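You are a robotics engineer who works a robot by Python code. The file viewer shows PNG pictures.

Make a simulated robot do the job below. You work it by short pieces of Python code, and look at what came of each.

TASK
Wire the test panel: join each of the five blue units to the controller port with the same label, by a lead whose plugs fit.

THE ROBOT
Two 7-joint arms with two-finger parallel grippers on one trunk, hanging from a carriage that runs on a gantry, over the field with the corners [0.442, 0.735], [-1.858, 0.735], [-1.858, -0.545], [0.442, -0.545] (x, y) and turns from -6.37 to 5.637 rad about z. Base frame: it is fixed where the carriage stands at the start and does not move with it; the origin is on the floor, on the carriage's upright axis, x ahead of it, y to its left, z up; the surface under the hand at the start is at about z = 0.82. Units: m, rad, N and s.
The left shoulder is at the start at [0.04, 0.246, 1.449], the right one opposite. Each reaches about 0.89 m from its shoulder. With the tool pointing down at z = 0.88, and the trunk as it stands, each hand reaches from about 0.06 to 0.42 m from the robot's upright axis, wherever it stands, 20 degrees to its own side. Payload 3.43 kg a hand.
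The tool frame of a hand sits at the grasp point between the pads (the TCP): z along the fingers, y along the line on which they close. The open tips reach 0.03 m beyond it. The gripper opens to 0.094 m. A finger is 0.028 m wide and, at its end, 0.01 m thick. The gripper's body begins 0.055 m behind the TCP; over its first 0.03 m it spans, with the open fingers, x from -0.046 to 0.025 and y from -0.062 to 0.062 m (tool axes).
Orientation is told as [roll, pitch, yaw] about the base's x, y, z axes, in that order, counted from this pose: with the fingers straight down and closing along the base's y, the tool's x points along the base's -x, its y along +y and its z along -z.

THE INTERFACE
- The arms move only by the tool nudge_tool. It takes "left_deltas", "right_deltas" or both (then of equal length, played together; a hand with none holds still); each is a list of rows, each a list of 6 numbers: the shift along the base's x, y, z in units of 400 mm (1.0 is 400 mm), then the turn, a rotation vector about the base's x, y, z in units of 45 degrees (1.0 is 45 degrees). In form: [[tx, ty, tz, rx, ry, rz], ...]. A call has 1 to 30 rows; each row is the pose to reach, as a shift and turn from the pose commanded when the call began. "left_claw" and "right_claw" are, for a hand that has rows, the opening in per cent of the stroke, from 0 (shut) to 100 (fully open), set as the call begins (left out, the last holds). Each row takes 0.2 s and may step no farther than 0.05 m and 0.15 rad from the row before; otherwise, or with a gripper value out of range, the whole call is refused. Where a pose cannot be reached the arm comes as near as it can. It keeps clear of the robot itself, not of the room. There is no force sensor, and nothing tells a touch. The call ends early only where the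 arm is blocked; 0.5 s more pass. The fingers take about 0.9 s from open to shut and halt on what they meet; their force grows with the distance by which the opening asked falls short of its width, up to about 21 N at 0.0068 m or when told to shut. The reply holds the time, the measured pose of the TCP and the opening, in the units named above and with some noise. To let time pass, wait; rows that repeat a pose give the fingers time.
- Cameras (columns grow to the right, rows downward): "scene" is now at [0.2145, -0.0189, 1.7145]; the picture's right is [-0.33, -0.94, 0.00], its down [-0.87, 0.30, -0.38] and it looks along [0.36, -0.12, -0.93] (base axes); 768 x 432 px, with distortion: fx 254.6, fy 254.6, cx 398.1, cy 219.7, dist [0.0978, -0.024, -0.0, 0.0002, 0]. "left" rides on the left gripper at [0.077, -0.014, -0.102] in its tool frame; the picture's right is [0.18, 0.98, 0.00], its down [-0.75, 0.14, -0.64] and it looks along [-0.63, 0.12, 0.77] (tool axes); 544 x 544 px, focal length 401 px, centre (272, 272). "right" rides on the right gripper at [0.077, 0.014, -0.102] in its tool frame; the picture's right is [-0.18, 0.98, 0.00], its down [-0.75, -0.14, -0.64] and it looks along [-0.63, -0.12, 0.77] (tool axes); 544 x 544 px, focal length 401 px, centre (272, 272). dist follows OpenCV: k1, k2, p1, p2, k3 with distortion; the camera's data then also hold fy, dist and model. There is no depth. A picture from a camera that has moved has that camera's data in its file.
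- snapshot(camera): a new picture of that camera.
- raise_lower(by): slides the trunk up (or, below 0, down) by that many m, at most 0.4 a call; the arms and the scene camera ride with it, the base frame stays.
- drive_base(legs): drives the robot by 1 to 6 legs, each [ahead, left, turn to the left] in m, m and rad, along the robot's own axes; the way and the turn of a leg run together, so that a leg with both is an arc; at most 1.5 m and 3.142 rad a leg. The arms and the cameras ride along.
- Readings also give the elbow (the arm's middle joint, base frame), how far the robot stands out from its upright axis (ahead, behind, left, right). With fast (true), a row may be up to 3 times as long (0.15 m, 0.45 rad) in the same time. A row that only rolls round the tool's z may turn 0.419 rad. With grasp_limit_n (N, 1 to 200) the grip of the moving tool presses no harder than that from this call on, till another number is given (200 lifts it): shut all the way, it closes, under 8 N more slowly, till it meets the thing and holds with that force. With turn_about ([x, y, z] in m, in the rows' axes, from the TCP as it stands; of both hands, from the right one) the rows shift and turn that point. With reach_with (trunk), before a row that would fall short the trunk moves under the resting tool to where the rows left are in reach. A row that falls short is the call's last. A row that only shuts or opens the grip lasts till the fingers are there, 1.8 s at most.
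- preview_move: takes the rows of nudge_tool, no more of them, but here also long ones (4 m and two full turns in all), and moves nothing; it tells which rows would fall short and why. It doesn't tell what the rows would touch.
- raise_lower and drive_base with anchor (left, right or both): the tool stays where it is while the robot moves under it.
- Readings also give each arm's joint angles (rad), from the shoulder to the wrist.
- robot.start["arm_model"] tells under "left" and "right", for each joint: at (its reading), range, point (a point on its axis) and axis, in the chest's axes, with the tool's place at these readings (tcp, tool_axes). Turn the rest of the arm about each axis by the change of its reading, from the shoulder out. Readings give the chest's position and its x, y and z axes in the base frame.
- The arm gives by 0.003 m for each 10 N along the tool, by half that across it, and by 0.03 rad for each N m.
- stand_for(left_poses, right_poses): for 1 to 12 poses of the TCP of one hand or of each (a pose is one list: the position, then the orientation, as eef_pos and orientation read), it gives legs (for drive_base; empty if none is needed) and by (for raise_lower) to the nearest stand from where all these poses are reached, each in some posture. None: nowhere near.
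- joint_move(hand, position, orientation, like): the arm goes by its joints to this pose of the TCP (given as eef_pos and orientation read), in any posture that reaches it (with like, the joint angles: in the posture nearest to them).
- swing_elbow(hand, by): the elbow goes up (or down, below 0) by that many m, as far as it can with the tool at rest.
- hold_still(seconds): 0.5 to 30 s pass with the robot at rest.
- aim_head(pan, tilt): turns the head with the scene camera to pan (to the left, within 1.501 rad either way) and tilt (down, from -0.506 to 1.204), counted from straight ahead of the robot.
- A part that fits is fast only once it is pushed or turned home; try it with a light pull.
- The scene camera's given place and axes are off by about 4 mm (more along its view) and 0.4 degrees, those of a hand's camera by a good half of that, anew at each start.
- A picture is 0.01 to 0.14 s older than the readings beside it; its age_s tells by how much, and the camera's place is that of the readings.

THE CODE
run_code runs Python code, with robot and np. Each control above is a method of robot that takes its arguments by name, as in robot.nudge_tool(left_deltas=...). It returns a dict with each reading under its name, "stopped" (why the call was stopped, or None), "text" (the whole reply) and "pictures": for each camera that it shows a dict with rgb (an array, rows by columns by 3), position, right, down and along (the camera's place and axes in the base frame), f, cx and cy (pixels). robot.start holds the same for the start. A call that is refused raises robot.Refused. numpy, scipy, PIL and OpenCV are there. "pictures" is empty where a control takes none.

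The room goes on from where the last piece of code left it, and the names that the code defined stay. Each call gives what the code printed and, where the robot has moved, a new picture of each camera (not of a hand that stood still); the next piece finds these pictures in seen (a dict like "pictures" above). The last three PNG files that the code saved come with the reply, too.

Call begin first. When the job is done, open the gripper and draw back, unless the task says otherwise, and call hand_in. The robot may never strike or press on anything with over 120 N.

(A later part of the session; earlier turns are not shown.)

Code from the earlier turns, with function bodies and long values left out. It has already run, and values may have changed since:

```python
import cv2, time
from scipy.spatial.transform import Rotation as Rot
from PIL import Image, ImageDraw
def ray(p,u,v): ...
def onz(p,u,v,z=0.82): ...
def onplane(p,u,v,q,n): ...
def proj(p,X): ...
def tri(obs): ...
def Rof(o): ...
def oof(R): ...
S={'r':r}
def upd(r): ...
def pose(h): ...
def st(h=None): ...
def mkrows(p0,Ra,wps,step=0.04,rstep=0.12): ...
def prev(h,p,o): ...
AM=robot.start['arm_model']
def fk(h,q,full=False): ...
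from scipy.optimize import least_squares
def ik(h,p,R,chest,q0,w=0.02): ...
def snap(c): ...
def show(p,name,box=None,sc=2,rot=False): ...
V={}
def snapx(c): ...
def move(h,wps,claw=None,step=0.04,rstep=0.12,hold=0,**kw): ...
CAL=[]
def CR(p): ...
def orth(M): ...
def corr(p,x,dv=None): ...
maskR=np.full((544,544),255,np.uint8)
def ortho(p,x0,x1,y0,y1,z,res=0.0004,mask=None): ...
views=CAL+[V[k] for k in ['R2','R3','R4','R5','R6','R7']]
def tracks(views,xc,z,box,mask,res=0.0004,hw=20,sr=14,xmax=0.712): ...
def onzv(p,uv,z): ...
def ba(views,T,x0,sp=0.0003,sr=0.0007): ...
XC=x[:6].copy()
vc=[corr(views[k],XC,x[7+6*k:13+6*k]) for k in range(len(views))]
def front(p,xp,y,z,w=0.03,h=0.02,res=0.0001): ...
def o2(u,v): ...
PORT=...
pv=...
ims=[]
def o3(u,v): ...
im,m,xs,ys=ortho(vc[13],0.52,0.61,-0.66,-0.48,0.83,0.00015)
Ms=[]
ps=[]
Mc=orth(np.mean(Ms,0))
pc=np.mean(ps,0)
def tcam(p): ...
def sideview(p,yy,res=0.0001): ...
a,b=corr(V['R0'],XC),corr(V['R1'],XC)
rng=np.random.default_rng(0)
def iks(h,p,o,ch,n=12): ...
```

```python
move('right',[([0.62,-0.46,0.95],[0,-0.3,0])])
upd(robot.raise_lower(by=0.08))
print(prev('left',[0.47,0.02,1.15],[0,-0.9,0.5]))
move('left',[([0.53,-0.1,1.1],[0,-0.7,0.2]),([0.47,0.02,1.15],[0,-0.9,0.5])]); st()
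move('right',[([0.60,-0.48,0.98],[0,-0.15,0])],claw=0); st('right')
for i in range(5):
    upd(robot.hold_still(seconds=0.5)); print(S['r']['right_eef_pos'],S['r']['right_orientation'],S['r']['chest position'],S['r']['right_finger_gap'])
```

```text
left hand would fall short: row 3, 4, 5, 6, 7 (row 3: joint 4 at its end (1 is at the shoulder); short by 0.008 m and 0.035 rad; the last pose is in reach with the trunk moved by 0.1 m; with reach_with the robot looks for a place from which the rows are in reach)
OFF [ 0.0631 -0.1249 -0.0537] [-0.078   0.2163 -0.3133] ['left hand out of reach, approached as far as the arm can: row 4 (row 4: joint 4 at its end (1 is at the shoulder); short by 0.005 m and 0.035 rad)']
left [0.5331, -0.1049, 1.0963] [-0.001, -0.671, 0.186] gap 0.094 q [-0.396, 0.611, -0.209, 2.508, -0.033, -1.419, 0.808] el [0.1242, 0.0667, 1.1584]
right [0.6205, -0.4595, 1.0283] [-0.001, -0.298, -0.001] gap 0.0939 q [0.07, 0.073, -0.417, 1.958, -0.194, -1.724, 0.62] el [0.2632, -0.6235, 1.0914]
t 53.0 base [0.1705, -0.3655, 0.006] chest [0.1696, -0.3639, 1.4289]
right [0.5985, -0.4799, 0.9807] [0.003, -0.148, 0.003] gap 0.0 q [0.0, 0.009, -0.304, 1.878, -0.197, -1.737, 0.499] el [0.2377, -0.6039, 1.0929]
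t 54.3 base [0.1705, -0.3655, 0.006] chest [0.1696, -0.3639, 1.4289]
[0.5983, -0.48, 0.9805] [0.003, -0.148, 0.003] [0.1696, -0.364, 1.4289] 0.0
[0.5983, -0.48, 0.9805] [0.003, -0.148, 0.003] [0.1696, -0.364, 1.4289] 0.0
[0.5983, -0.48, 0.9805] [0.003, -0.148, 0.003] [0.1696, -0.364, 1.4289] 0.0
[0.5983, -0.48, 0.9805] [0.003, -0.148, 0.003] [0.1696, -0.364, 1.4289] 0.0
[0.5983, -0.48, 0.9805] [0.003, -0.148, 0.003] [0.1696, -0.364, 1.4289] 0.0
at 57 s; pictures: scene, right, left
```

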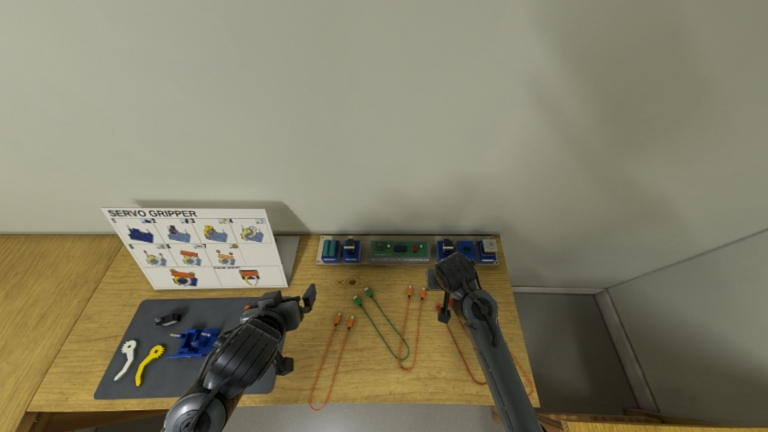

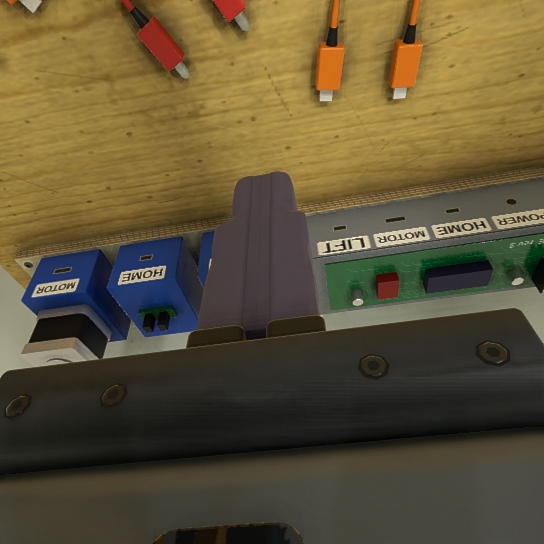

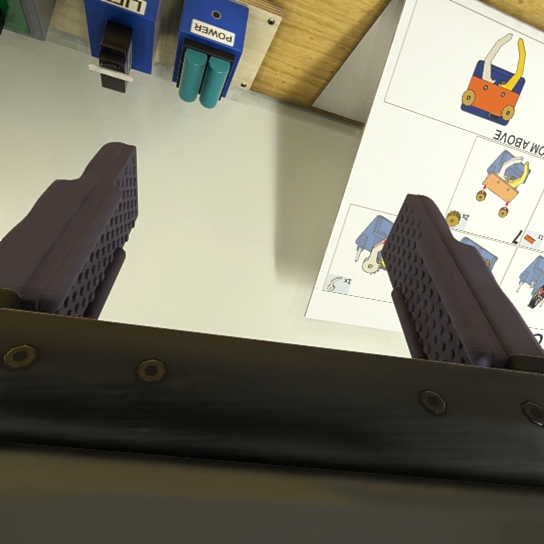

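```python
def settle(t=0.5): return upd(robot.hold_still(seconds=t))
def snapx(c='right'):
    p=robot.snapshot(camera=c)['pictures'][c]
    if c!='scene': p['tcp'],p['Rt']=pose(c)
    return p
c=snapx(); q=corr(c,XC); print(c['Rt'].T@(q['position']-c['tcp']), c['Rt'].T@CR(q))
Mc=orth(c['Rt'].T@CR(q)); pc=c['Rt'].T@(q['position']-c['tcp'])
print(proj(tcam(c),[[0.014,0,0.03],[0.014,0.01,0.03],[0.014,-0.01,0.03],[0.014,0,-0.03]]))
show(c,'a.png',(200,150,340,350),5)
print(prev('left',[0.42,0.17,1.18],[0,-0.67,0.9]))
move('left',[([0.53,0.05,1.15],[0,-0.67,0.5]),([0.42,0.2,1.18],[0,-0.67,0.9])]); st('left')
```

```text
[ 0.0778  0.0136 -0.1038] [[-0.1845 -0.7525 -0.6322]
 [ 0.9828 -0.1407 -0.1194]
 [ 0.0009 -0.6433  0.7656]]
[[267.8814 171.5897]
 [295.3818 166.8115]
 [240.8319 176.2894]
 [265.7417 282.0301]]
left hand would fall short: row 1, 2, 3, 4, 5, 6, 7, 8 (row 1: joint 4, 5 at its end (1 is at the shoulder); short by 0.021 m and 0.052 rad; the last pose is in reach with the trunk moved by 0.05 m; with reach_with the robot looks for a place from which the rows are in reach)
OFF [ 0.1112 -0.2695 -0.0695] [ 0.0014 -0.0064 -0.6409] ['left hand out of reach, approached as far as the arm can: row 2 (row 2: joint 4, 5 at its end (1 is at the shoulder); short by 0.028 m and 0.052 rad)']
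left [0.5312, -0.0695, 1.1105] [-0.003, -0.676, 0.261] gap 0.094 q [0.246, 1.054, -1.175, 2.51, 1.471, -1.478, 0.119] el [0.2663, 0.1645, 1.2454]
t 59.4 base [0.1705, -0.3655, 0.006] chest [0.1694, -0.3643, 1.4298]
at 59 s; pictures: scene, left, a.png
```

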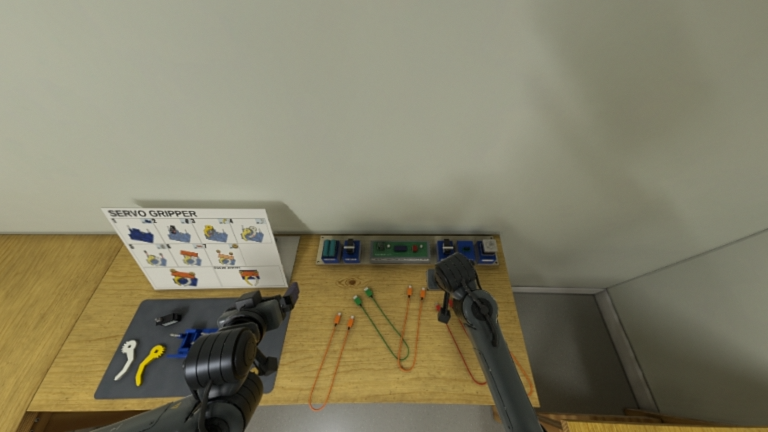

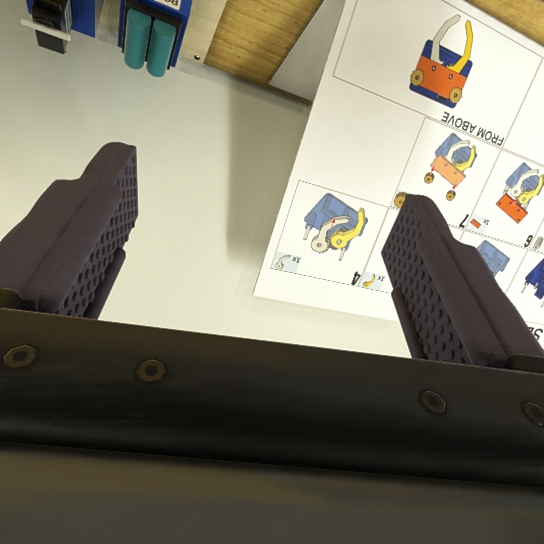

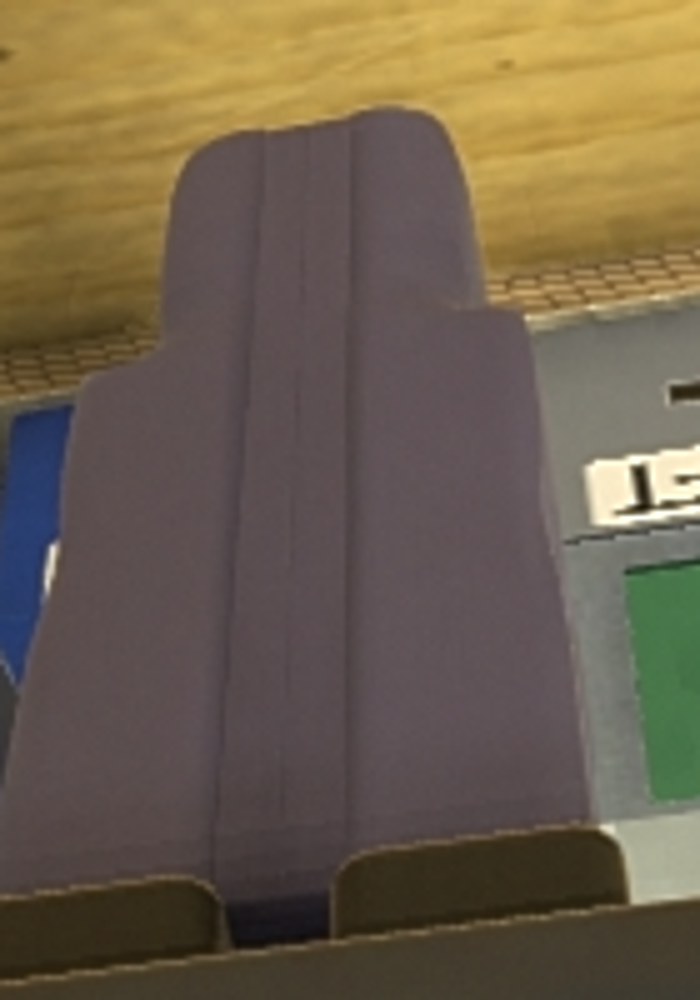

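```python
try:
    r=upd(robot.joint_move(hand='left',position=[0.42,0.2,1.17],orientation=[0,-0.5,1.0],like=[0.0,0.5,0.6,2.2,0,-1.5,0])); st('left')
except robot.Refused as e: print(e)
allv=views+[c]
Mn=orth(np.mean([v['Rt'].T@CR(v) for v in CAL+[c]],0)); print(Mn)
Mc=Mn@Rot.from_rotvec(XC[3:]).as_matrix()
obs=[((0.014,0,0.03),(261.6,174.8)),((0.014,-1,0.03),o2(900,358)),((-0.014,-1,0.03),o2(842,232)),((0.014,1,0.03),o2(320,459)),((-0.014,1,0.03),o2(323,305))]
def f(x):
    q=dict(position=x[:3],right=Mc[:,0],down=Mc[:,1],along=Mc[:,2],f=401.1,cx=272,cy=272)
    return np.concatenate([proj(q,[X[0]/0.014*x[4],X[1]*x[3],X[2]])-np.array(uv) for X,uv in obs])
s=least_squares(f,[0.0786,0.0143,-0.104,0.047,0.014]); print(s.x,s.fun)
s=least_squares(lambda y:f([*y[:3],0.047,y[3]]),[0.0786,0.0143,-0.104,0.014]); print(s.x,s.fun)
```

```text
it found no way there; nothing moved
[[-0.1838 -0.7537 -0.631 ]
 [ 0.983  -0.1411 -0.1177]
 [-0.0003 -0.6419  0.7668]]
[0.0079 0.0016 0.0167 0.0048 0.0014] [-0.2349  0.3121 -0.1995 -0.3086  0.5475  1.3861 -0.1126  0.0998  0.0799 -1.4213]
[ 0.0765  0.0154 -0.0992  0.0138] [-0.2349  0.3121 -0.1995 -0.3086  0.5475  1.3861 -0.1126  0.0998  0.0799 -1.4213]
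at 59 s; pictures: scene
```

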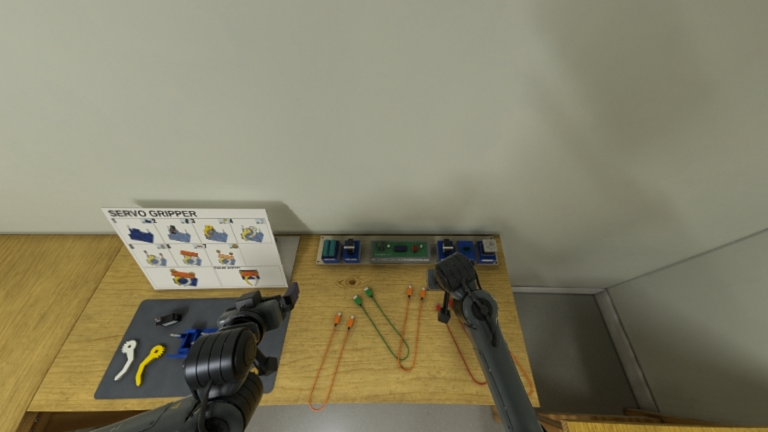

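```python
def claw(h,pct,n=6,**kw):
    return upd(robot.nudge_tool(**{h+'_deltas':[[0.0]*6]*n,h+'_claw':pct},**kw))
FG=[]
move('right',[([0.56,-0.44,0.95],[0,-0.15,0])])
for pct in (10,40,70,100):
    claw('right',pct); settle(); p=snapx(); p['gap']=S['r']['right_finger_gap']; FG.append(p); print(p['gap'])
ims=[]
for p in FG:
    g=p['gap']/2
    row=[]
    for sg in (-1,1):
        u,v=proj(dict(position=np.array([0.0765,0.0154,-0.0992]),right=Mc[:,0],down=Mc[:,1],along=Mc[:,2],f=401.1,cx=272,cy=272),[0.0138,sg*g,0.03])
        u,v=int(round(u)),int(round(v)); print(sg,g,u-15,v-15)
        row.append(cv2.resize(p['rgb'][v-15:v+15,u-15:u+15],None,fx=10,fy=10,interpolation=cv2.INTER_CUBIC))
    ims.append(np.vstack(row))
Image.fromarray(np.hstack(ims)).save('a.png')
print(iks('left',[0.42,0.2,1.17],[0,-0.5,1.0],S['r']['chest position'],8))
print(iks('left',[0.42,0.2,1.1],[0,-0.5,0.5],S['r']['chest position'],8))
```

```text
0.0103
0.0378
0.0659
0.0941
-1 0.00515 232 163
1 0.00515 261 158
-1 0.0189 194 169
1 0.0189 300 151
-1 0.03295 157 176
1 0.03295 341 144
-1 0.04705 120 182
1 0.04705 384 136
[(array([ 0.778 ,  2.0946, -1.1555,  2.4037, -1.0084, -0.4603,  2.9488]), np.float64(0.05316064149075528), array([0.1168, 0.1896, 1.5417])), (array([-0.2583,  0.198 ,  0.7742,  2.4191,  0.489 , -1.9158, -0.0855]), np.float64(0.09132619631070993), array([ 0.1472, -0.0301,  1.1071]))]
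[(array([-0.9486,  0.7189,  1.0509,  2.2453, -1.2804, -0.5805,  1.8087]), np.float64(0.1857084209974822), array([0.0257, 0.1253, 1.2789])), (array([ 2.2246,  0.5411,  2.1171,  2.2745,  0.826 , -0.4618,  2.5186]), np.float64(0.23879227281709836), array([0.4387, 0.0792, 1.5852])), (array([ 0.7343,  2.1147, -1.5253,  2.2918, -0.3504, -0.3918,  2.1029]), np.float64(0.22150348597933345), array([0.1109, 0.188 , 1.541 ]))]
at 70 s; pictures: scene, right, a.png
```

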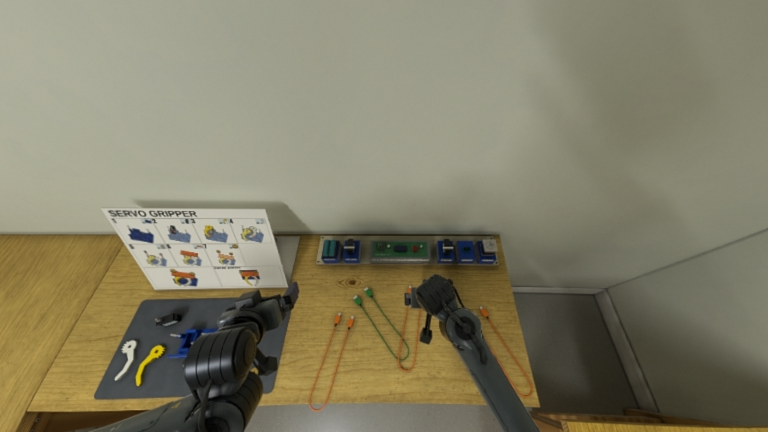

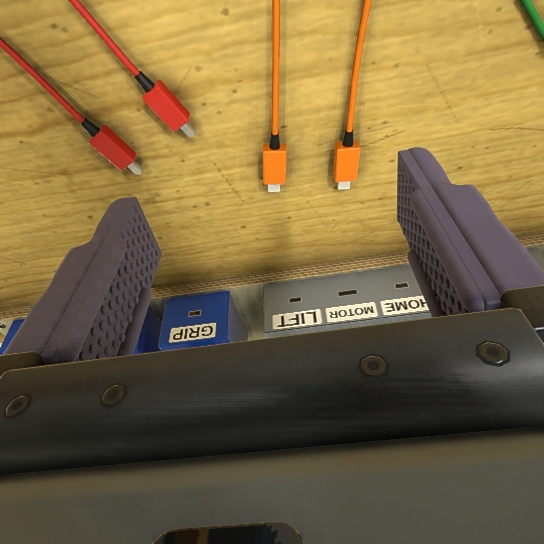

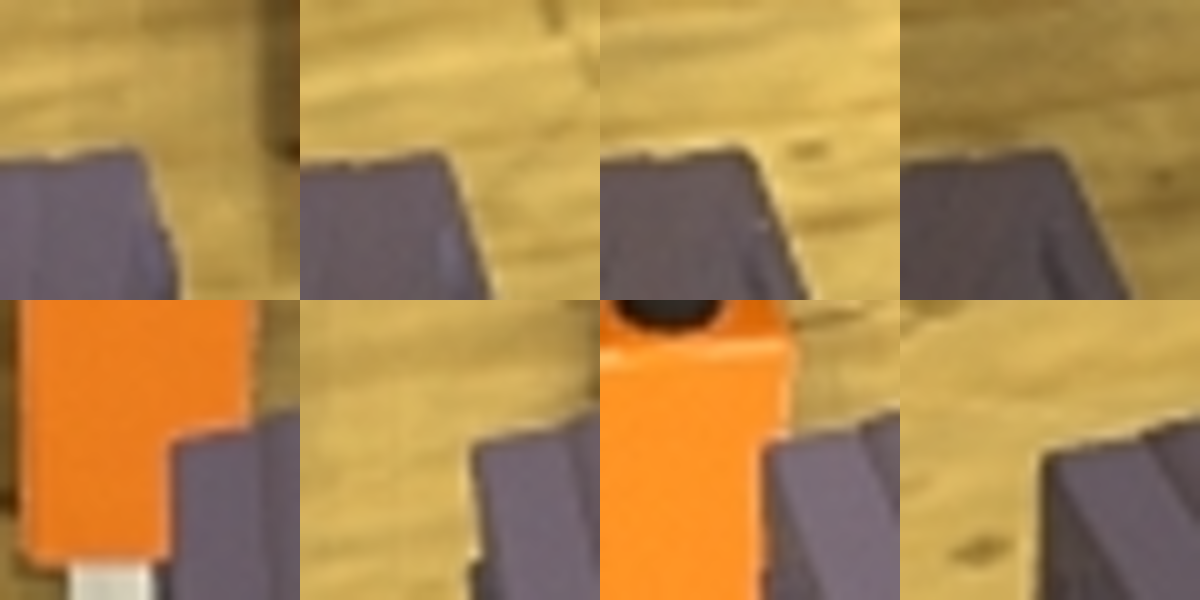

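```python
ob=[(-0.00515,(246.2,177.9)),(0.00515,(278.0,172.2)),(-0.0189,(208.4,184.0)),(0.0189,(317.1,165.5)),(-0.03295,(171.8,190.6)),(0.03295,(357.3,158.7)),(-0.04705,(135.9,196.9)),(0.04705,(398.2,151.4))]
def f(x):
    q=dict(position=x[:3],right=Mc[:,0],down=Mc[:,1],along=Mc[:,2],f=401.1,cx=272,cy=272)
    return np.concatenate([proj(q,[0.014,g+np.sign(g)*x[3],0.03])-np.array(uv) for g,uv in ob])
s=least_squares(f,[0.0786,0.0143,-0.104,0.0]); print(s.x,s.fun)
pf=s.x[:3].copy()
for p,o,like in [([0.42,0.2,1.1],[0,-0.5,0.5],[0.7,2.1,-1.5,2.3,-0.35,-0.4,2.1]),([0.45,0.15,1.1],[0,-0.5,0.3],None),([0.45,0.1,1.12],[0,-0.6,0.0],None)]:
    try:
        kw=dict(like=like) if like else {}
        r=upd(robot.joint_move(hand='left',position=p,orientation=o,**kw)); st('left'); break
    except robot.Refused as e: print(e)
```

```text
[ 0.078   0.0155 -0.1019  0.0008] [-0.4007 -0.0909  0.2394  0.0123  0.4496  0.184  -0.3229  0.0634  0.134  -0.047  -0.2179 -0.0904 -0.1874 -0.0978  0.3056  0.0629]
left [0.4204, 0.1992, 1.1008] [0.001, -0.499, 0.501] gap 0.094 q [0.665, 2.108, -1.473, 2.293, -0.332, -0.393, 2.124] el [0.1182, 0.1899, 1.5472]
t 72.8 base [0.1705, -0.3655, 0.006] chest [0.1694, -0.3643, 1.4296]
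at 73 s; pictures: scene, left
```

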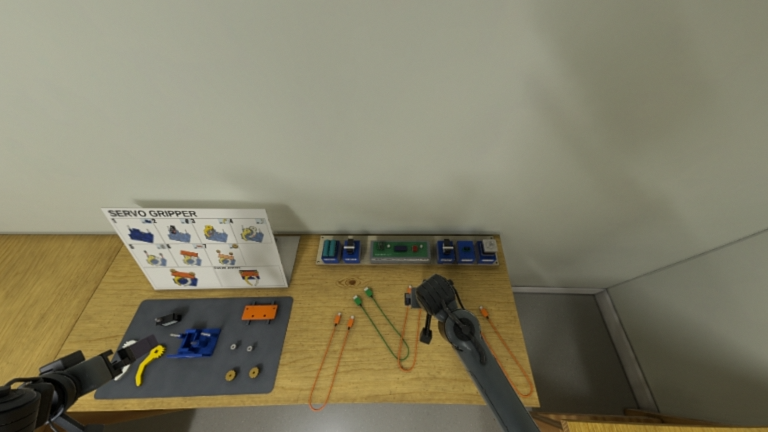

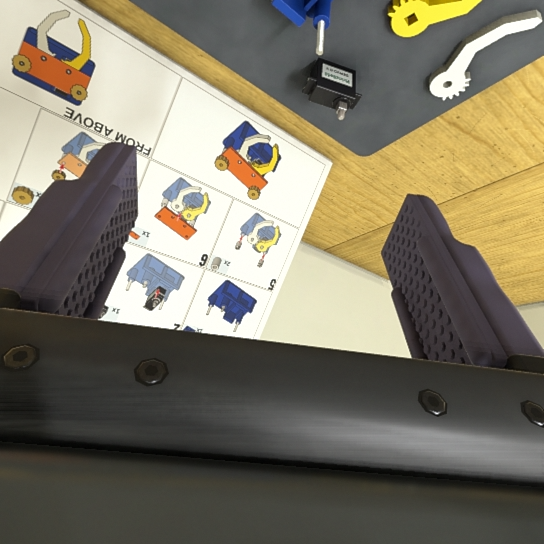

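```python
def drive_to(x,y):
    bx,by,h=S['r']['robot x, y, heading']; d=np.array([x-bx,y-by]); c,s=np.cos(h),np.sin(h)
    r=upd(robot.drive_base(legs=[[float(c*d[0]+s*d[1]),float(-s*d[0]+c*d[1]),0.0]])); settle(); return r
drive_to(0.27,-0.45); st()
SV=[]
def look(p,o):
    move('right',[(p,o)]); settle(); c=snapx(); c['gap']=S['r']['right_finger_gap']; return c
for p,o in [([0.66,-0.55,0.92],[0,-0.3,0]),([0.665,-0.66,0.91],[0,-0.3,0]),([0.58,-0.66,0.91],[0,-0.15,0]),([0.57,-0.56,0.91],[0,-0.15,0.3]),([0.50,-0.58,0.92],[0,-0.15,0]),([0.52,-0.45,0.92],[0,-0.15,0]),([0.60,-0.42,0.91],[0,-0.15,0]),([0.67,-0.46,0.90],[0,-0.3,0])]:
    SV.append(look(p,o)); st('right')
```

```text
left [0.5192, 0.1164, 1.0997] [0.001, -0.499, 0.499] gap 0.094 q [0.663, 2.105, -1.475, 2.292, -0.328, -0.394, 2.122] el [0.2186, 0.106, 1.5455]
right [0.6592, -0.522, 0.9495] [0.003, -0.15, 0.003] gap 0.0941 q [-0.04, 0.091, -0.501, 1.869, -0.11, -1.66, 0.621] el [0.3202, -0.7086, 1.0906]
t 74.8 base [0.2714, -0.4478, 0.007] chest [0.2691, -0.4482, 1.4301]
right [0.659, -0.5508, 0.9199] [0.002, -0.299, 0.001] gap 0.0941 q [-0.07, 0.276, -0.592, 1.883, -0.066, -1.426, 0.716] el [0.3121, -0.7666, 1.0994]
t 76.3 base [0.2714, -0.4478, 0.007] chest [0.2691, -0.4482, 1.4301]
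right [0.6654, -0.6596, 0.9099] [-0.004, -0.295, -0.003] gap 0.0941 q [-0.241, 0.164, -0.147, 1.911, -0.267, -1.349, 0.478] el [0.2583, -0.7462, 1.0975]
t 77.9 base [0.2714, -0.4478, 0.007] chest [0.2691, -0.4482, 1.4301]
right [0.5786, -0.6592, 0.91] [0.006, -0.152, -0.002] gap 0.0941 q [-0.435, 0.08, -0.065, 2.065, -0.321, -1.468, 0.426] el [0.197, -0.7199, 1.1093]
t 79.5 base [0.2714, -0.4478, 0.007] chest [0.2691, -0.4482, 1.4301]
right [0.5703, -0.5595, 0.911] [-0.005, -0.153, 0.298] gap 0.0941 q [-0.311, 0.208, -0.421, 2.018, -0.325, -1.497, 0.501] el [0.2362, -0.749, 1.1024]
t 81.2 base [0.2714, -0.4478, 0.007] chest [0.2692, -0.4482, 1.4301]
right [0.4988, -0.5815, 0.9186] [0.003, -0.143, 0.007] gap 0.0941 q [-0.422, 0.45, -0.585, 2.187, -0.124, -1.477, 0.845] el [0.2067, -0.8265, 1.135]
t 82.8 base [0.2714, -0.4478, 0.007] chest [0.2691, -0.4482, 1.4301]
right [0.5222, -0.4482, 0.9198] [0.0, -0.155, -0.002] gap 0.0941 q [-0.023, 0.293, -1.023, 1.951, -0.075, -1.613, 1.133] el [0.3165, -0.7699, 1.0994]
t 84.5 base [0.2714, -0.4478, 0.007] chest [0.2692, -0.4482, 1.4301]
right [0.6006, -0.4195, 0.9093] [-0.002, -0.154, -0.001] gap 0.0941 q [0.065, 0.112, -0.887, 1.719, -0.103, -1.578, 1.002] el [0.3504, -0.7099, 1.0917]
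t 86.0 base [0.2714, -0.4478, 0.007] chest [0.2692, -0.4482, 1.4301]
right [0.671, -0.4601, 0.9024] [-0.002, -0.293, -0.002] gap 0.0941 q [0.15, 0.194, -0.853, 1.663, -0.099, -1.426, 0.974] el [0.3775, -0.7342, 1.0997]
t 87.5 base [0.2714, -0.4478, 0.007] chest [0.2692, -0.4482, 1.4301]
at 87 s; pictures: scene, right, left
```

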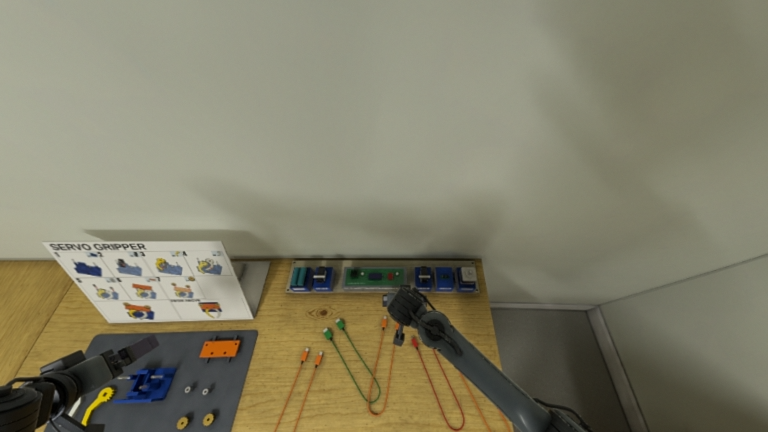

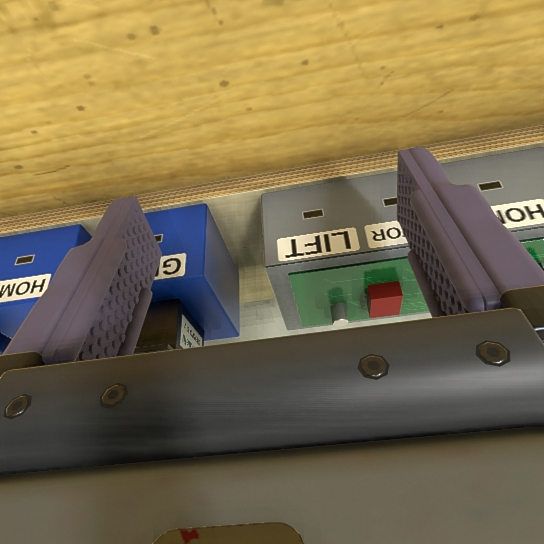

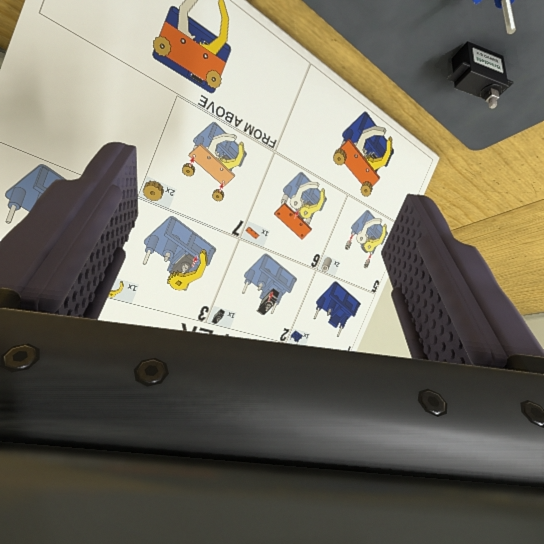

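```python
SC0=seen['scene']
print('poster corners',onz(SC0,253,319,0.825),onz(SC0,270,262))
move('right',[([0.62,-0.50,0.96],[0,-0.2,0])]); settle()
drive_to(0.27,-0.12)
for p,o in [([0.665,-0.36,0.90],[0,-0.3,0]),([0.59,-0.33,0.91],[0,-0.15,0.3]),([0.50,-0.33,0.92],[0,-0.15,0]),([0.52,-0.20,0.91],[0,-0.15,0]),([0.60,-0.24,0.90],[0,-0.15,0.6]),([0.665,-0.29,0.89],[0,-0.4,0]),([0.67,-0.22,0.91],[0,-0.2,0]),([0.665,-0.15,0.89],[0,-0.4,0]),([0.61,-0.15,0.92],[0,-0.2,-0.2]),([0.55,-0.19,0.89],[0,-0.15,0])]:
    SV.append(look(p,o)); st('right')
show(SV[-1],'a.png',(0,0,544,360),2.2,True); show(SV[-6],'b.png',(0,0,544,360),2.2,True)
```

```text
poster corners [0.6333 0.0121 0.825 ] [0.8226 0.0138 0.82  ]
right [0.6647, -0.3594, 0.8998] [0.006, -0.3, -0.005] gap 0.0941 q [-0.248, 0.136, -0.012, 1.881, -0.436, -1.304, 0.515] el [0.2533, -0.41, 1.0977]
t 94.1 base [0.2663, -0.1169, 0.0] chest [0.2667, -0.1171, 1.4298]
right [0.59, -0.3317, 0.9096] [-0.004, -0.151, 0.301] gap 0.0941 q [-0.365, -0.044, 0.105, 2.014, -0.703, -1.485, 0.297] el [0.2121, -0.3504, 1.1058]
t 95.6 base [0.2663, -0.1169, 0.0] chest [0.2667, -0.1171, 1.4298]
right [0.4998, -0.3293, 0.9218] [0.003, -0.152, 0.004] gap 0.0941 q [-0.649, 0.199, -0.084, 2.231, -0.471, -1.395, 0.665] el [0.1303, -0.4307, 1.1448]
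t 97.1 base [0.2663, -0.1169, 0.0] chest [0.2667, -0.1171, 1.4298]
right [0.5182, -0.1991, 0.908] [-0.001, -0.154, 0.002] gap 0.0941 q [-0.22, 0.398, -0.752, 2.058, -0.248, -1.518, 1.082] el [0.2603, -0.475, 1.1127]
t 98.8 base [0.2663, -0.1169, 0.0] chest [0.2667, -0.1171, 1.4298]
right [0.6026, -0.241, 0.9006] [0.002, -0.144, 0.599] gap 0.0941 q [-0.246, 0.04, -0.173, 1.895, -0.773, -1.492, 0.358] el [0.2536, -0.3728, 1.0929]
t 100.7 base [0.2663, -0.1169, 0.0] chest [0.2667, -0.1171, 1.4294]
right [0.6646, -0.2904, 0.8902] [-0.004, -0.397, 0.002] gap 0.0941 q [-0.145, 0.414, -0.504, 1.868, -0.127, -1.197, 0.763] el [0.2884, -0.4858, 1.1131]
t 102.9 base [0.2663, -0.1169, 0.0] chest [0.2667, -0.1171, 1.4294]
right [0.6692, -0.2183, 0.9101] [-0.002, -0.2, -0.002] gap 0.0941 q [-0.047, 0.152, -0.464, 1.785, -0.225, -1.496, 0.717] el [0.3217, -0.3995, 1.0912]
t 104.3 base [0.2663, -0.1169, 0.0] chest [0.2667, -0.1171, 1.4294]
right [0.6679, -0.1513, 0.8904] [0.005, -0.405, -0.007] gap 0.0941 q [0.192, 0.325, -1.014, 1.7, 0.063, -1.312, 0.995] el [0.385, -0.4468, 1.1083]
t 105.6 base [0.2663, -0.1169, 0.0] chest [0.2667, -0.1171, 1.4294]
right [0.6103, -0.1491, 0.9202] [-0.004, -0.201, -0.196] gap 0.0941 q [0.04, 0.237, -0.876, 1.843, 0.08, -1.595, 1.014] el [0.341, -0.4187, 1.094]
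t 107.2 base [0.2663, -0.1169, 0.0] chest [0.2667, -0.1171, 1.4294]
right [0.548, -0.1878, 0.8891] [-0.001, -0.146, 0.006] gap 0.0941 q [-0.173, 0.33, -0.771, 1.939, -0.009, -1.487, 0.834] el [0.2758, -0.4496, 1.1021]
t 108.6 base [0.2663, -0.1169, 0.0] chest [0.2667, -0.1171, 1.4294]
at 109 s; pictures: scene, right, left, a.png, b.png
```

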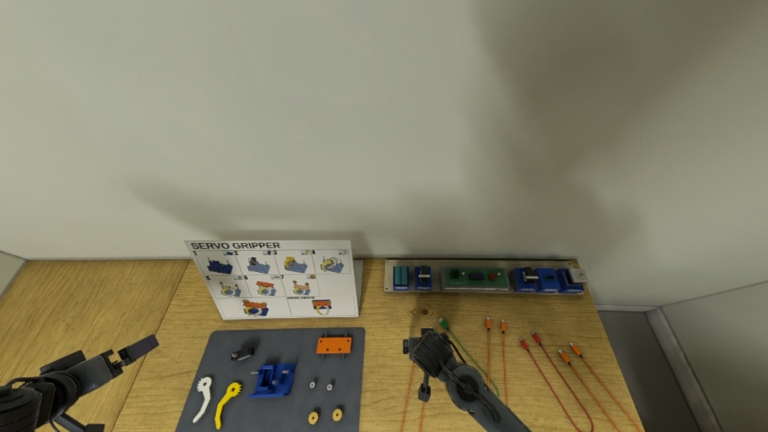

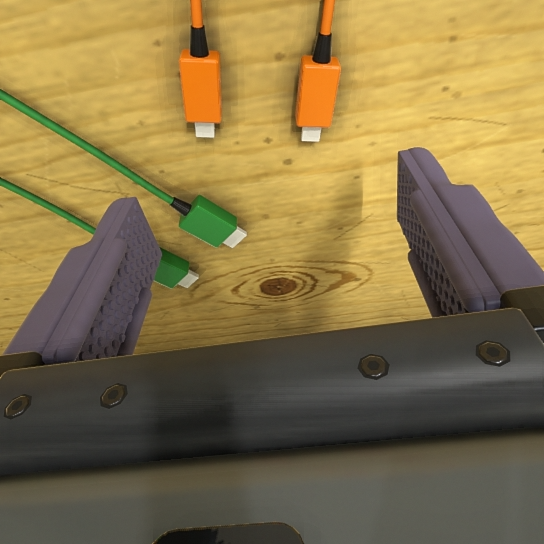

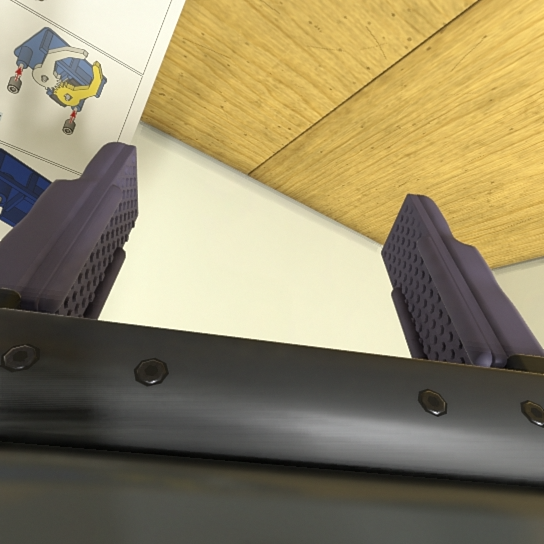

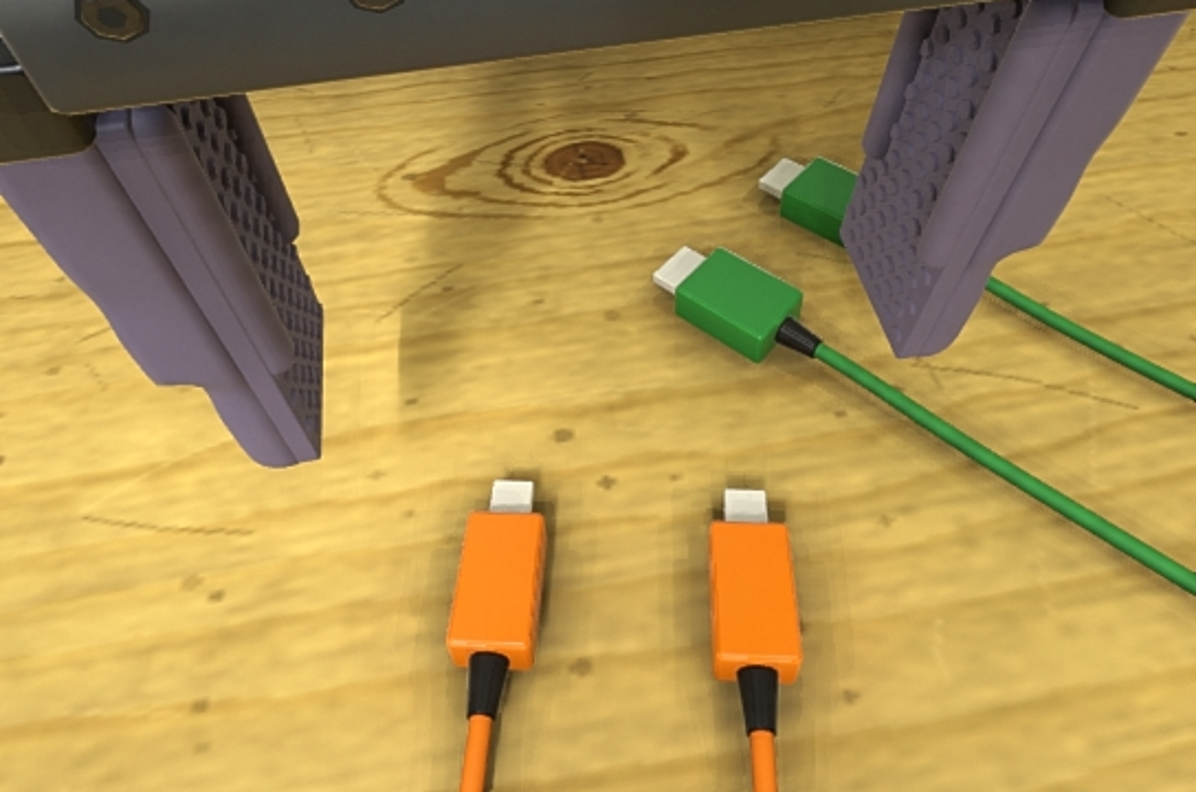

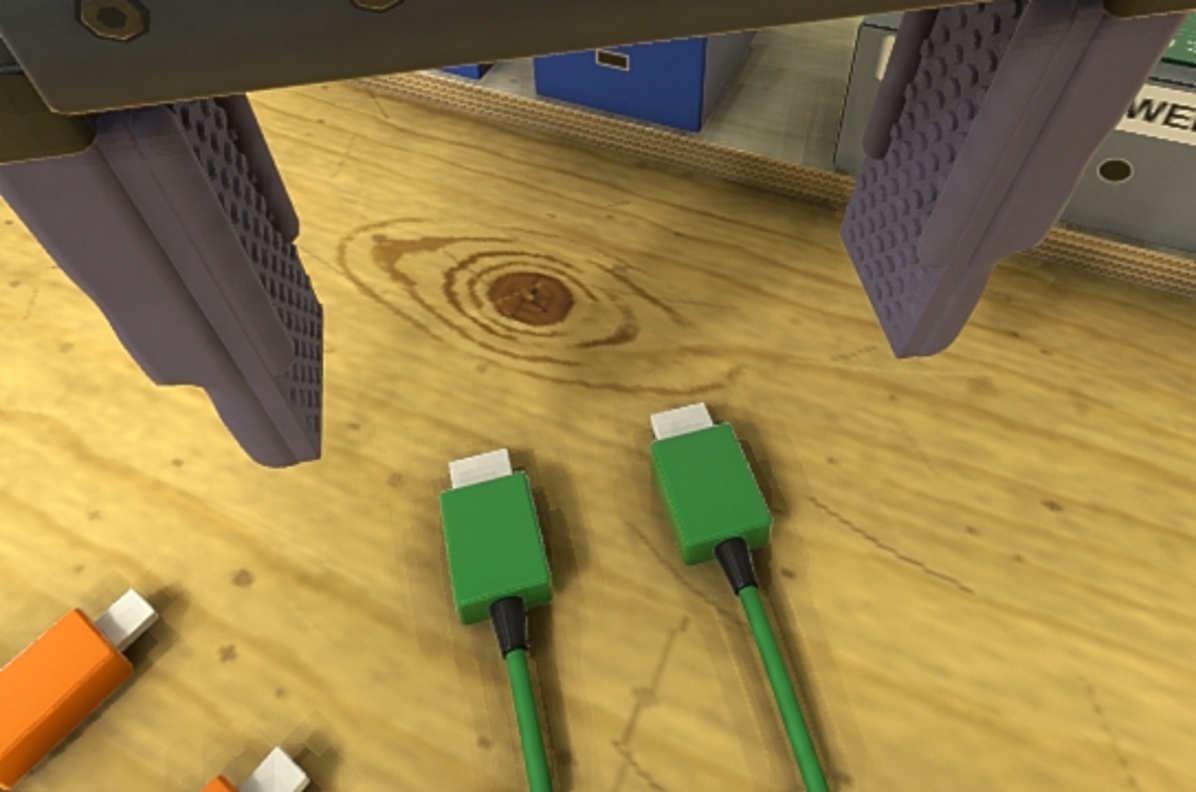

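```python
AV=views+SV
BOX=(0.40,0.72,-0.76,-0.03)
t0=time.time()
T=tracks(AV,XC,0.82,BOX,maskR,xmax=0.702); print(len(T),time.time()-t0)
xa=ba(AV,T,np.r_[XC,0.82],sp=0.0007,sr=0.001); print(time.time()-t0); print(np.std(xa[7:].reshape(-1,6),0)*1000)
XC=xa[:6].copy(); ZT=xa[6]
AC=[corr(AV[k],XC,xa[7+6*k:13+6*k]) for k in range(len(AV))]
print('cam in tool',np.mean([v['Rt'].T@(corr(v,XC)['position']-v['tcp']) for v in SV],0),np.std([v['Rt'].T@(corr(v,XC)['position']-v['tcp']) for v in SV],0))
print('cam(BA) in tool',np.mean([v['Rt'].T@(a['position']-v['tcp']) for v,a in zip(SV,AC[14:])],0),np.std([v['Rt'].T@(a['position']-v['tcp']) for v,a in zip(SV,AC[14:])],0))
```

```text
476 25.21877956390381
n 2690 rms 0.06789065316226132 mm
[  0.3452  -0.165   -1.735   -2.3325   1.3232   0.3079 820.6264] [0.5764 0.7186 0.582  0.4994 0.6808 0.5671 0.8064]
35.26408529281616
[0.6078 0.5605 0.487  0.5454 0.2851 0.5096]
cam in tool [ 0.0788  0.0149 -0.104 ] [0.0008 0.0007 0.0006]
cam(BA) in tool [ 0.0789  0.015  -0.1038] [0.0005 0.0005 0.0005]
at 109 s; pictures: none, as the robot has not moved
```

```python
RES=0.0004
def woodhp(p,box,mask):
    im,m,xs,ys=ortho(p,*box,ZT,RES,mask)
    hsv=cv2.cvtColor(im,cv2.COLOR_RGB2HSV)
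    wood=((hsv[...,0]>16)&(hsv[...,0]<30)&(hsv[...,1]>70)).astype(np.uint8)
    wood=cv2.morphologyEx(wood,cv2.MORPH_CLOSE,np.ones((3,3),np.uint8))
    m=((m>0)&(wood>0)); m[xs>0.702]=False
    m=cv2.erode(m.astype(np.uint8),np.ones((9,9),np.uint8),borderValue=0).astype(np.float32)
    g=np.log(cv2.cvtColor(im,cv2.COLOR_RGB2GRAY).astype(np.float32)+5)
    g=cv2.GaussianBlur(g,(0,0),1.2)-cv2.GaussianBlur(g*m,(0,0),5)/(cv2.GaussianBlur(m,(0,0),5)+1e-4)
    return g*m,m,xs,ys,im
acc=0;wsum=0;col=0;cw=0
for p in AC:
    g,m,MX,MY,im=woodhp(p,BOX,maskR)
    d2=(MX[:,None]-p['position'][0])**2+(MY[None]-p['position'][1])**2+(ZT-p['position'][2])**2
    w=m*np.minimum(cv2.distanceTransform(m.astype(np.uint8),cv2.DIST_L2,3),20)/20*(0.03/d2)**4
    acc=acc+g*w; wsum=wsum+w
MOS=(acc/(wsum+1e-12)).astype(np.float32); MOK=(wsum>1e-4)
Image.fromarray(np.clip(128+MOS*900,0,255).astype(np.uint8)).resize((1280,560)).save('a.png')
def fmask(p):
    im=p['rgb'].astype(int); m=np.full((544,544),255,np.uint8)
    cv2.fillPoly(m,[np.array([(0,365),(544,298),(544,544),(0,544)])],0); return m
def loc(p,verbose=True,hw=16,sr=12):
    q=corr(p,XC); mk=fmask(p)
    for it in range(2):
        g,m,xs,ys,_=woodhp(q,BOX,mk)
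        fr=cv2.boxFilter((m*MOK).astype(np.float32),-1,(2*hw+1,2*hw+1))
        X=[];U=[]
        for i in range(hw+sr,len(xs)-hw-sr,20):
            for j in range(hw+sr,len(ys)-hw-sr,20):
                if fr[i,j]<0.97: continue
                c=cv2.matchTemplate(MOS[i-hw-sr:i+hw+sr+1,j-hw-sr:j+hw+sr+1],g[i-hw:i+hw+1,j-hw:j+hw+1].astype(np.float32),cv2.TM_CCOEFF_NORMED)
                a,b=np.unravel_index(c.argmax(),c.shape)
                if c[a,b]<0.7 or min(a,b)==0 or max(a,b)==2*sr: continue
                da=0.5*(c[a-1,b]-c[a+1,b])/(c[a-1,b]-2*c[a,b]+c[a+1,b]); db=0.5*(c[a,b-1]-c[a,b+1])/(c[a,b-1]-2*c[a,b]+c[a,b+1])
                P0=np.array([xs[i],ys[j],ZT]); U.append(proj(q,P0)); X.append(P0-RES*np.array([a+da-sr,b+db-sr,0]))
        if len(X)<8:
            print('loc: few matches',len(X)); q['n']=len(X); return q
        X=np.array(X);U=np.array(U)
        def f(d):
            e=(onzv(corr(p,XC,d),U,ZT)-X)[:,:2].ravel()/0.00012
            return np.r_[np.sign(e)*np.sqrt(np.log1p(e*e)),d[:3]/0.0008,d[3:]/0.0012]
        d0=np.r_[-np.median(onzv(corr(p,XC),U,ZT)-X,0),0,0,0]
        s=least_squares(f,d0,x_scale=1e-3); q=corr(p,XC,s.x); sr=5
    e=np.linalg.norm(onzv(q,U,ZT)-X,axis=1)
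    if verbose: print('loc n',len(X),'med %.2f mm'%(np.median(e)*1000),'d',(s.x*1000).round(2))
    q['n']=len(X)
    # finger frame pose from the camera pose
    q['RF']=orth(CR(q))@Mc.T; q['pF']=q['position']-q['RF']@pcam
    return q
Mn=orth(np.mean([v['Rt'].T@CR(v) for v in SV],0)); Mc=Mn@Rot.from_rotvec(XC[3:]).as_matrix()
pcam=np.array([0.0789,0.0152,-0.1035])
t0=time.time(); q=loc(SV[5]); print(time.time()-t0, xa[7+6*19:13+6*19]*1000)
XP=0.7118
def findport(p,y,z=0.853,xp=None,dbg=False):
    xp=xp or XP
    im,ys,zs=front(p,xp,y,z,0.024,0.016)
    g=im[...,:2].astype(np.float32).mean(2)
    return im,g,ys,zs
def porttempl(kind):
    yy,zz=np.meshgrid(np.arange(-90,91)*0.1,np.arange(-50,51)*0.1)
    if kind=='round': d=np.hypot(yy,zz)-3.25
    else: d=np.maximum(np.abs(yy)-(7.0 if kind=='wide' else 4.5),np.abs(zz)-2.0)
    t=np.where(d<0,-1.0,np.where(d<0.7,1.0,0.0)).astype(np.float32); t=cv2.GaussianBlur(t,(0,0),2.5)
    return t,(d<0.8).astype(np.float32)
KIND={k:('round' if 'POWER' in k else 'wide' if 'MOTOR' in k else 'small') for k in PORT}
def detport(p,k,y=None,z=0.853):
    y=PORT[k] if y is None else y
    im,ys,zs=front(p,XP,y,z,0.028,0.02); g=im[...,:2].astype(np.float32).mean(2)
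    t,m=porttempl(KIND[k]); c=np.nan_to_num(cv2.matchTemplate(g,t,cv2.TM_CCOEFF_NORMED,mask=m),nan=0,posinf=0,neginf=0)
    a,b=np.unravel_index(c.argmax(),c.shape)
    X=np.array([XP,ys[b+90],zs[a+50]]); return X,c[a,b]
PP={}
for k in PORT:
    ob=[]
    for p in AC:
        X0=np.array([XP,PORT[k],0.853]); 
        if (X0-p['position'])@p['along']<0.05 or np.linalg.norm(X0-p['position'])>0.25: continue
        uv=proj(p,X0)
        if not(15<uv[0]<529 and 10<uv[1]<500) or not maskR[int(uv[1])-6:int(uv[1])+6,int(uv[0])-14:int(uv[0])+14].all(): continue
        X,sc=detport(p,k)
        if sc>0.6: ob.append((p,*proj(p,X)))
    if len(ob)>1:
        X,res=tri(ob); PP[k]=X; print(k,len(ob),X*1000,np.abs(res).max(), np.mean([onplane(p,u,v,[XP,0,0],np.array([1,0,0])) for p,u,v in ob],0)*1000)
    else: print(k,len(ob))
```

```text
loc n 469 med 0.03 mm d [ 0.09 -0.28  0.36 -0.06  0.17 -0.68]
4.504327774047852 [ 0.0894 -0.3601  0.3725  0.2006  0.1763 -0.5043]
uPOWER 2 [ 712.1348 -122.4936  852.0078] 0.1 [ 711.8  -122.5   852.25]
uLIFT 2 [ 711.3183 -195.4231  852.6045] 0.0 [ 711.8 -195.5  852.2]
cGRIP 2 [ 711.2643 -285.3666  852.6973] 0.1 [ 711.8  -285.65  852.35]
cPOWER 4 [ 711.2959 -325.4063  852.6461] 0.1 [ 711.8   -325.275  852.225]
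cHOME 3 [ 711.2731 -365.328   852.6501] 0.1 [ 711.8    -365.0667  852.2333]
cMOTOR 7 [ 711.284  -405.3994  852.6391] 0.1 [ 711.8    -405.3286  852.2286]
cLIFT 10 [ 711.283  -445.4163  852.6277] 0.1 [ 711.8  -445.41  852.23]
uGRIP 6 [ 711.3214 -525.4251  852.5196] 0.1 [ 711.8    -525.5833  852.15  ]
uHOME 4 [ 711.2182 -595.3953  852.6077] 0.0 [ 711.8   -595.625  852.2  ]
uMOTOR 2 [ 711.1906 -665.4254  852.6268] 0.0 [ 711.8  -665.55  852.2 ]
at 109 s; pictures: a.png
```

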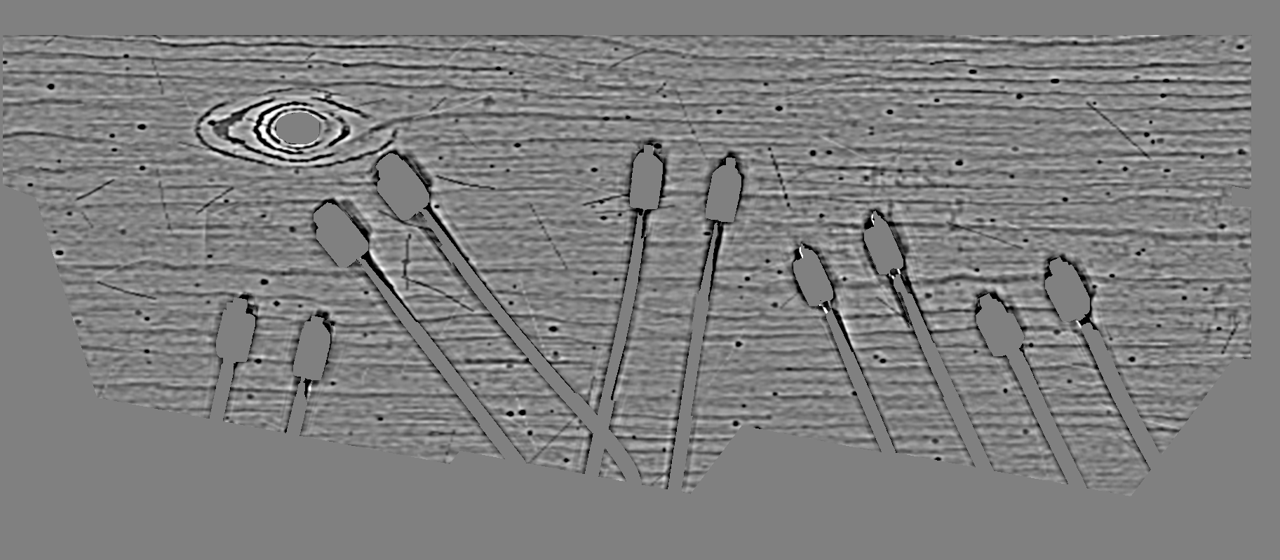

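```python
XP=0.7113; ZP=0.85263
PORT={'uPOWER':-0.1254,'uLIFT':-0.1954,'cGRIP':-0.2854,'cPOWER':-0.3254,'cHOME':-0.3654,'cMOTOR':-0.4054,'cLIFT':-0.4454,'uGRIP':-0.5254,'uHOME':-0.5954,'uMOTOR':-0.6654}
print(detport(AC[14+15],'uPOWER'),detport(AC[14+15],'uLIFT'))
Image.fromarray(front(AC[14+15],XP,-0.16,0.855,0.13,0.06)[0]).save('a.png')
def chroma(p,col):
    im=p['rgb'].astype(np.float32); R,G,B=im[...,0],im[...,1],im[...,2]
    c=(R-G)/(R+G+20)
    lo,hi={'orange':(0.12,0.28),'red':(0.14,0.45),'green':(0.04,-0.25)}[col]
    return np.clip((c-lo)/(hi-lo),0,1)
def fingerpix(p):
    im=cv2.GaussianBlur(p['rgb'],(0,0),0.7).astype(np.float32); R,G,B=im[...,0],im[...,1],im[...,2]
    m=((B>G*0.98)&(R>G*1.02)&(R<G*1.5)&(R>25)).astype(np.uint8)
    m=cv2.morphologyEx(m,cv2.MORPH_OPEN,np.ones((5,5),np.uint8)); return cv2.dilate(m,np.ones((5,5),np.uint8))>0
from scipy.spatial import ConvexHull
def boxpts(L,W,H,x0=0): return np.array([[x0-a*L,b*W/2,c*H/2] for a in(0,1) for b in(-1,1) for c in(-1,1)])
def sdpoly(uv,px):
    e=ConvexHull(uv).equations; return (px@e[:,:2].T+e[:,2]).max(1)
def segd(px,a,b):
    t=np.clip((px-a)@(b-a)/((b-a)@(b-a)),0,1); return np.linalg.norm(px-a-t[:,None]*(b-a),axis=1)
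def RP(e): return Rot.from_euler('xyz',e).as_matrix()
# plug frame: origin at the centre of the body's front face, x forward
def roi(p,col,o,R,dim,band=7):
    uv=proj(p,boxpts(*dim)@R.T+o); lo=np.maximum(uv.min(0).astype(int)-band-2,0); hi=np.minimum(uv.max(0).astype(int)+band+2,543)
    U,Vv=np.meshgrid(np.arange(lo[0],hi[0]),np.arange(lo[1],hi[1])); px=np.c_[U.ravel(),Vv.ravel()]+0.5
    sd=sdpoly(uv,px); ok=np.abs(sd)<band
    a,b=proj(p,np.array([[-dim[0]+0.001,0,0],[-dim[0]-0.03,0,0]])@R.T+o); mm=p['f']/((o-p['position'])@p['along'])
    ok&=segd(px,a,b)>0.0045*mm
    ok&=~fingerpix(p)[Vv.ravel(),U.ravel()]; ok&=fmask(p)[Vv.ravel(),U.ravel()]>0
    return px[ok],chroma(p,col)[Vv.ravel(),U.ravel()][ok]
def cover(p,px,o,R,dim,s=0.8): return 1/(1+np.exp(np.clip(sdpoly(proj(p,boxpts(*dim)@R.T+o),px)/s,-30,30)))
DIM={'orange':[0.024,0.014,0.008],'red':[0.024,0.012,0.008],'green':[0.024,0.019,0.008]}
def fitlying(ps,col,x0,freedim=False):
    x=np.r_[x0,DIM[col]] if freedim else np.array(x0,float)
    def un(x):
        d=x[3:] if freedim else DIM[col]; return np.array([x[0],x[1],ZT+d[2]/2]),RP([0,0,x[2]]),d
    for band,s in ((14,2.5),(7,1.0),(5,0.6)):
        D=[(p,*roi(p,col,*un(x),band)) for p in ps]
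        r=least_squares(lambda x:np.concatenate([cover(p,px,*un(x),s)-m for p,px,m in D]),x,x_scale=[1e-3,1e-3,0.05]+[1e-3]*(len(x)-3),diff_step=None); x=r.x
    return x,np.sqrt(np.mean(r.fun**2))
def vis(X,ps):
    out=[]
    for p in ps:
        if (X-p['position'])@p['along']<0.05 or np.linalg.norm(X-p['position'])>0.26: continue
        u,v=proj(p,X).astype(int)
        if 45<u<500 and 45<v<480 and maskR[v-35:v+35,u-35:u+35].all(): out.append(p)
    return out
PL={'A1':('orange',[0.541,-0.166,-0.15]),'A2':('orange',[0.532,-0.21,-0.15]),'G1':('green',[0.594,-0.219,0.7]),'G2':('green',[0.621,-0.255,0.7]),'B1':('orange',[0.626,-0.4,-0.12]),'B2':('orange',[0.619,-0.443,-0.2]),'R1':('red',[0.572,-0.49,0.38]),'R2':('red',[0.589,-0.53,0.38]),'C1':('orange',[0.543,-0.595,0.45]),'C2':('orange',[0.563,-0.634,0.45])}
for k,(col,x0) in PL.items():
    c0=np.array([x0[0]-0.012*np.cos(x0[2]),x0[1]-0.012*np.sin(x0[2]),0.825]); ps=vis(c0,AC)
    if ps: xx,e=fitlying(ps,col,x0,True); print(k,len(ps),xx*[1000,1000,1,1000,1000,1000],round(e,3)); PL[k]=(col,xx[:3])
```

```text
(array([ 0.7113, -0.1225,  0.8526]), np.float32(0.9523235)) (array([ 0.7113, -0.1954,  0.8526]), np.float32(0.94762456))
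A1 2 [ 538.8395 -167.6776   -0.2368   23.1063   13.5154    9.2488] 0.1
A2 2 [ 528.7319 -210.4986   -0.2364   23.2082   13.8669    9.1377] 0.084
G1 4 [ 591.8501 -217.7492    0.679    23.0258   17.2359    9.2526] 0.109
G2 1 [ 618.6826 -252.6606    0.6776   22.5315   16.8458    9.9836] 0.066
B1 4 [ 626.0601 -399.8295   -0.1298   23.4978   13.7078    8.8591] 0.102
B2 3 [ 618.5644 -444.5473   -0.1892   22.8585   13.795     9.5254] 0.086
R1 5 [ 570.3606 -488.7206    0.4238   23.2924   11.471     9.1419] 0.129
R2 3 [ 588.1415 -528.9337    0.4247   22.8139   11.6772    9.3454] 0.105
C1 1 [ 541.3248 -593.5776    0.4891   23.1168   13.66      8.9808] 0.073
C2 3 [ 561.822  -632.8978    0.4775   23.7572   14.0837    8.386 ] 0.107
at 109 s; pictures: a.png
```

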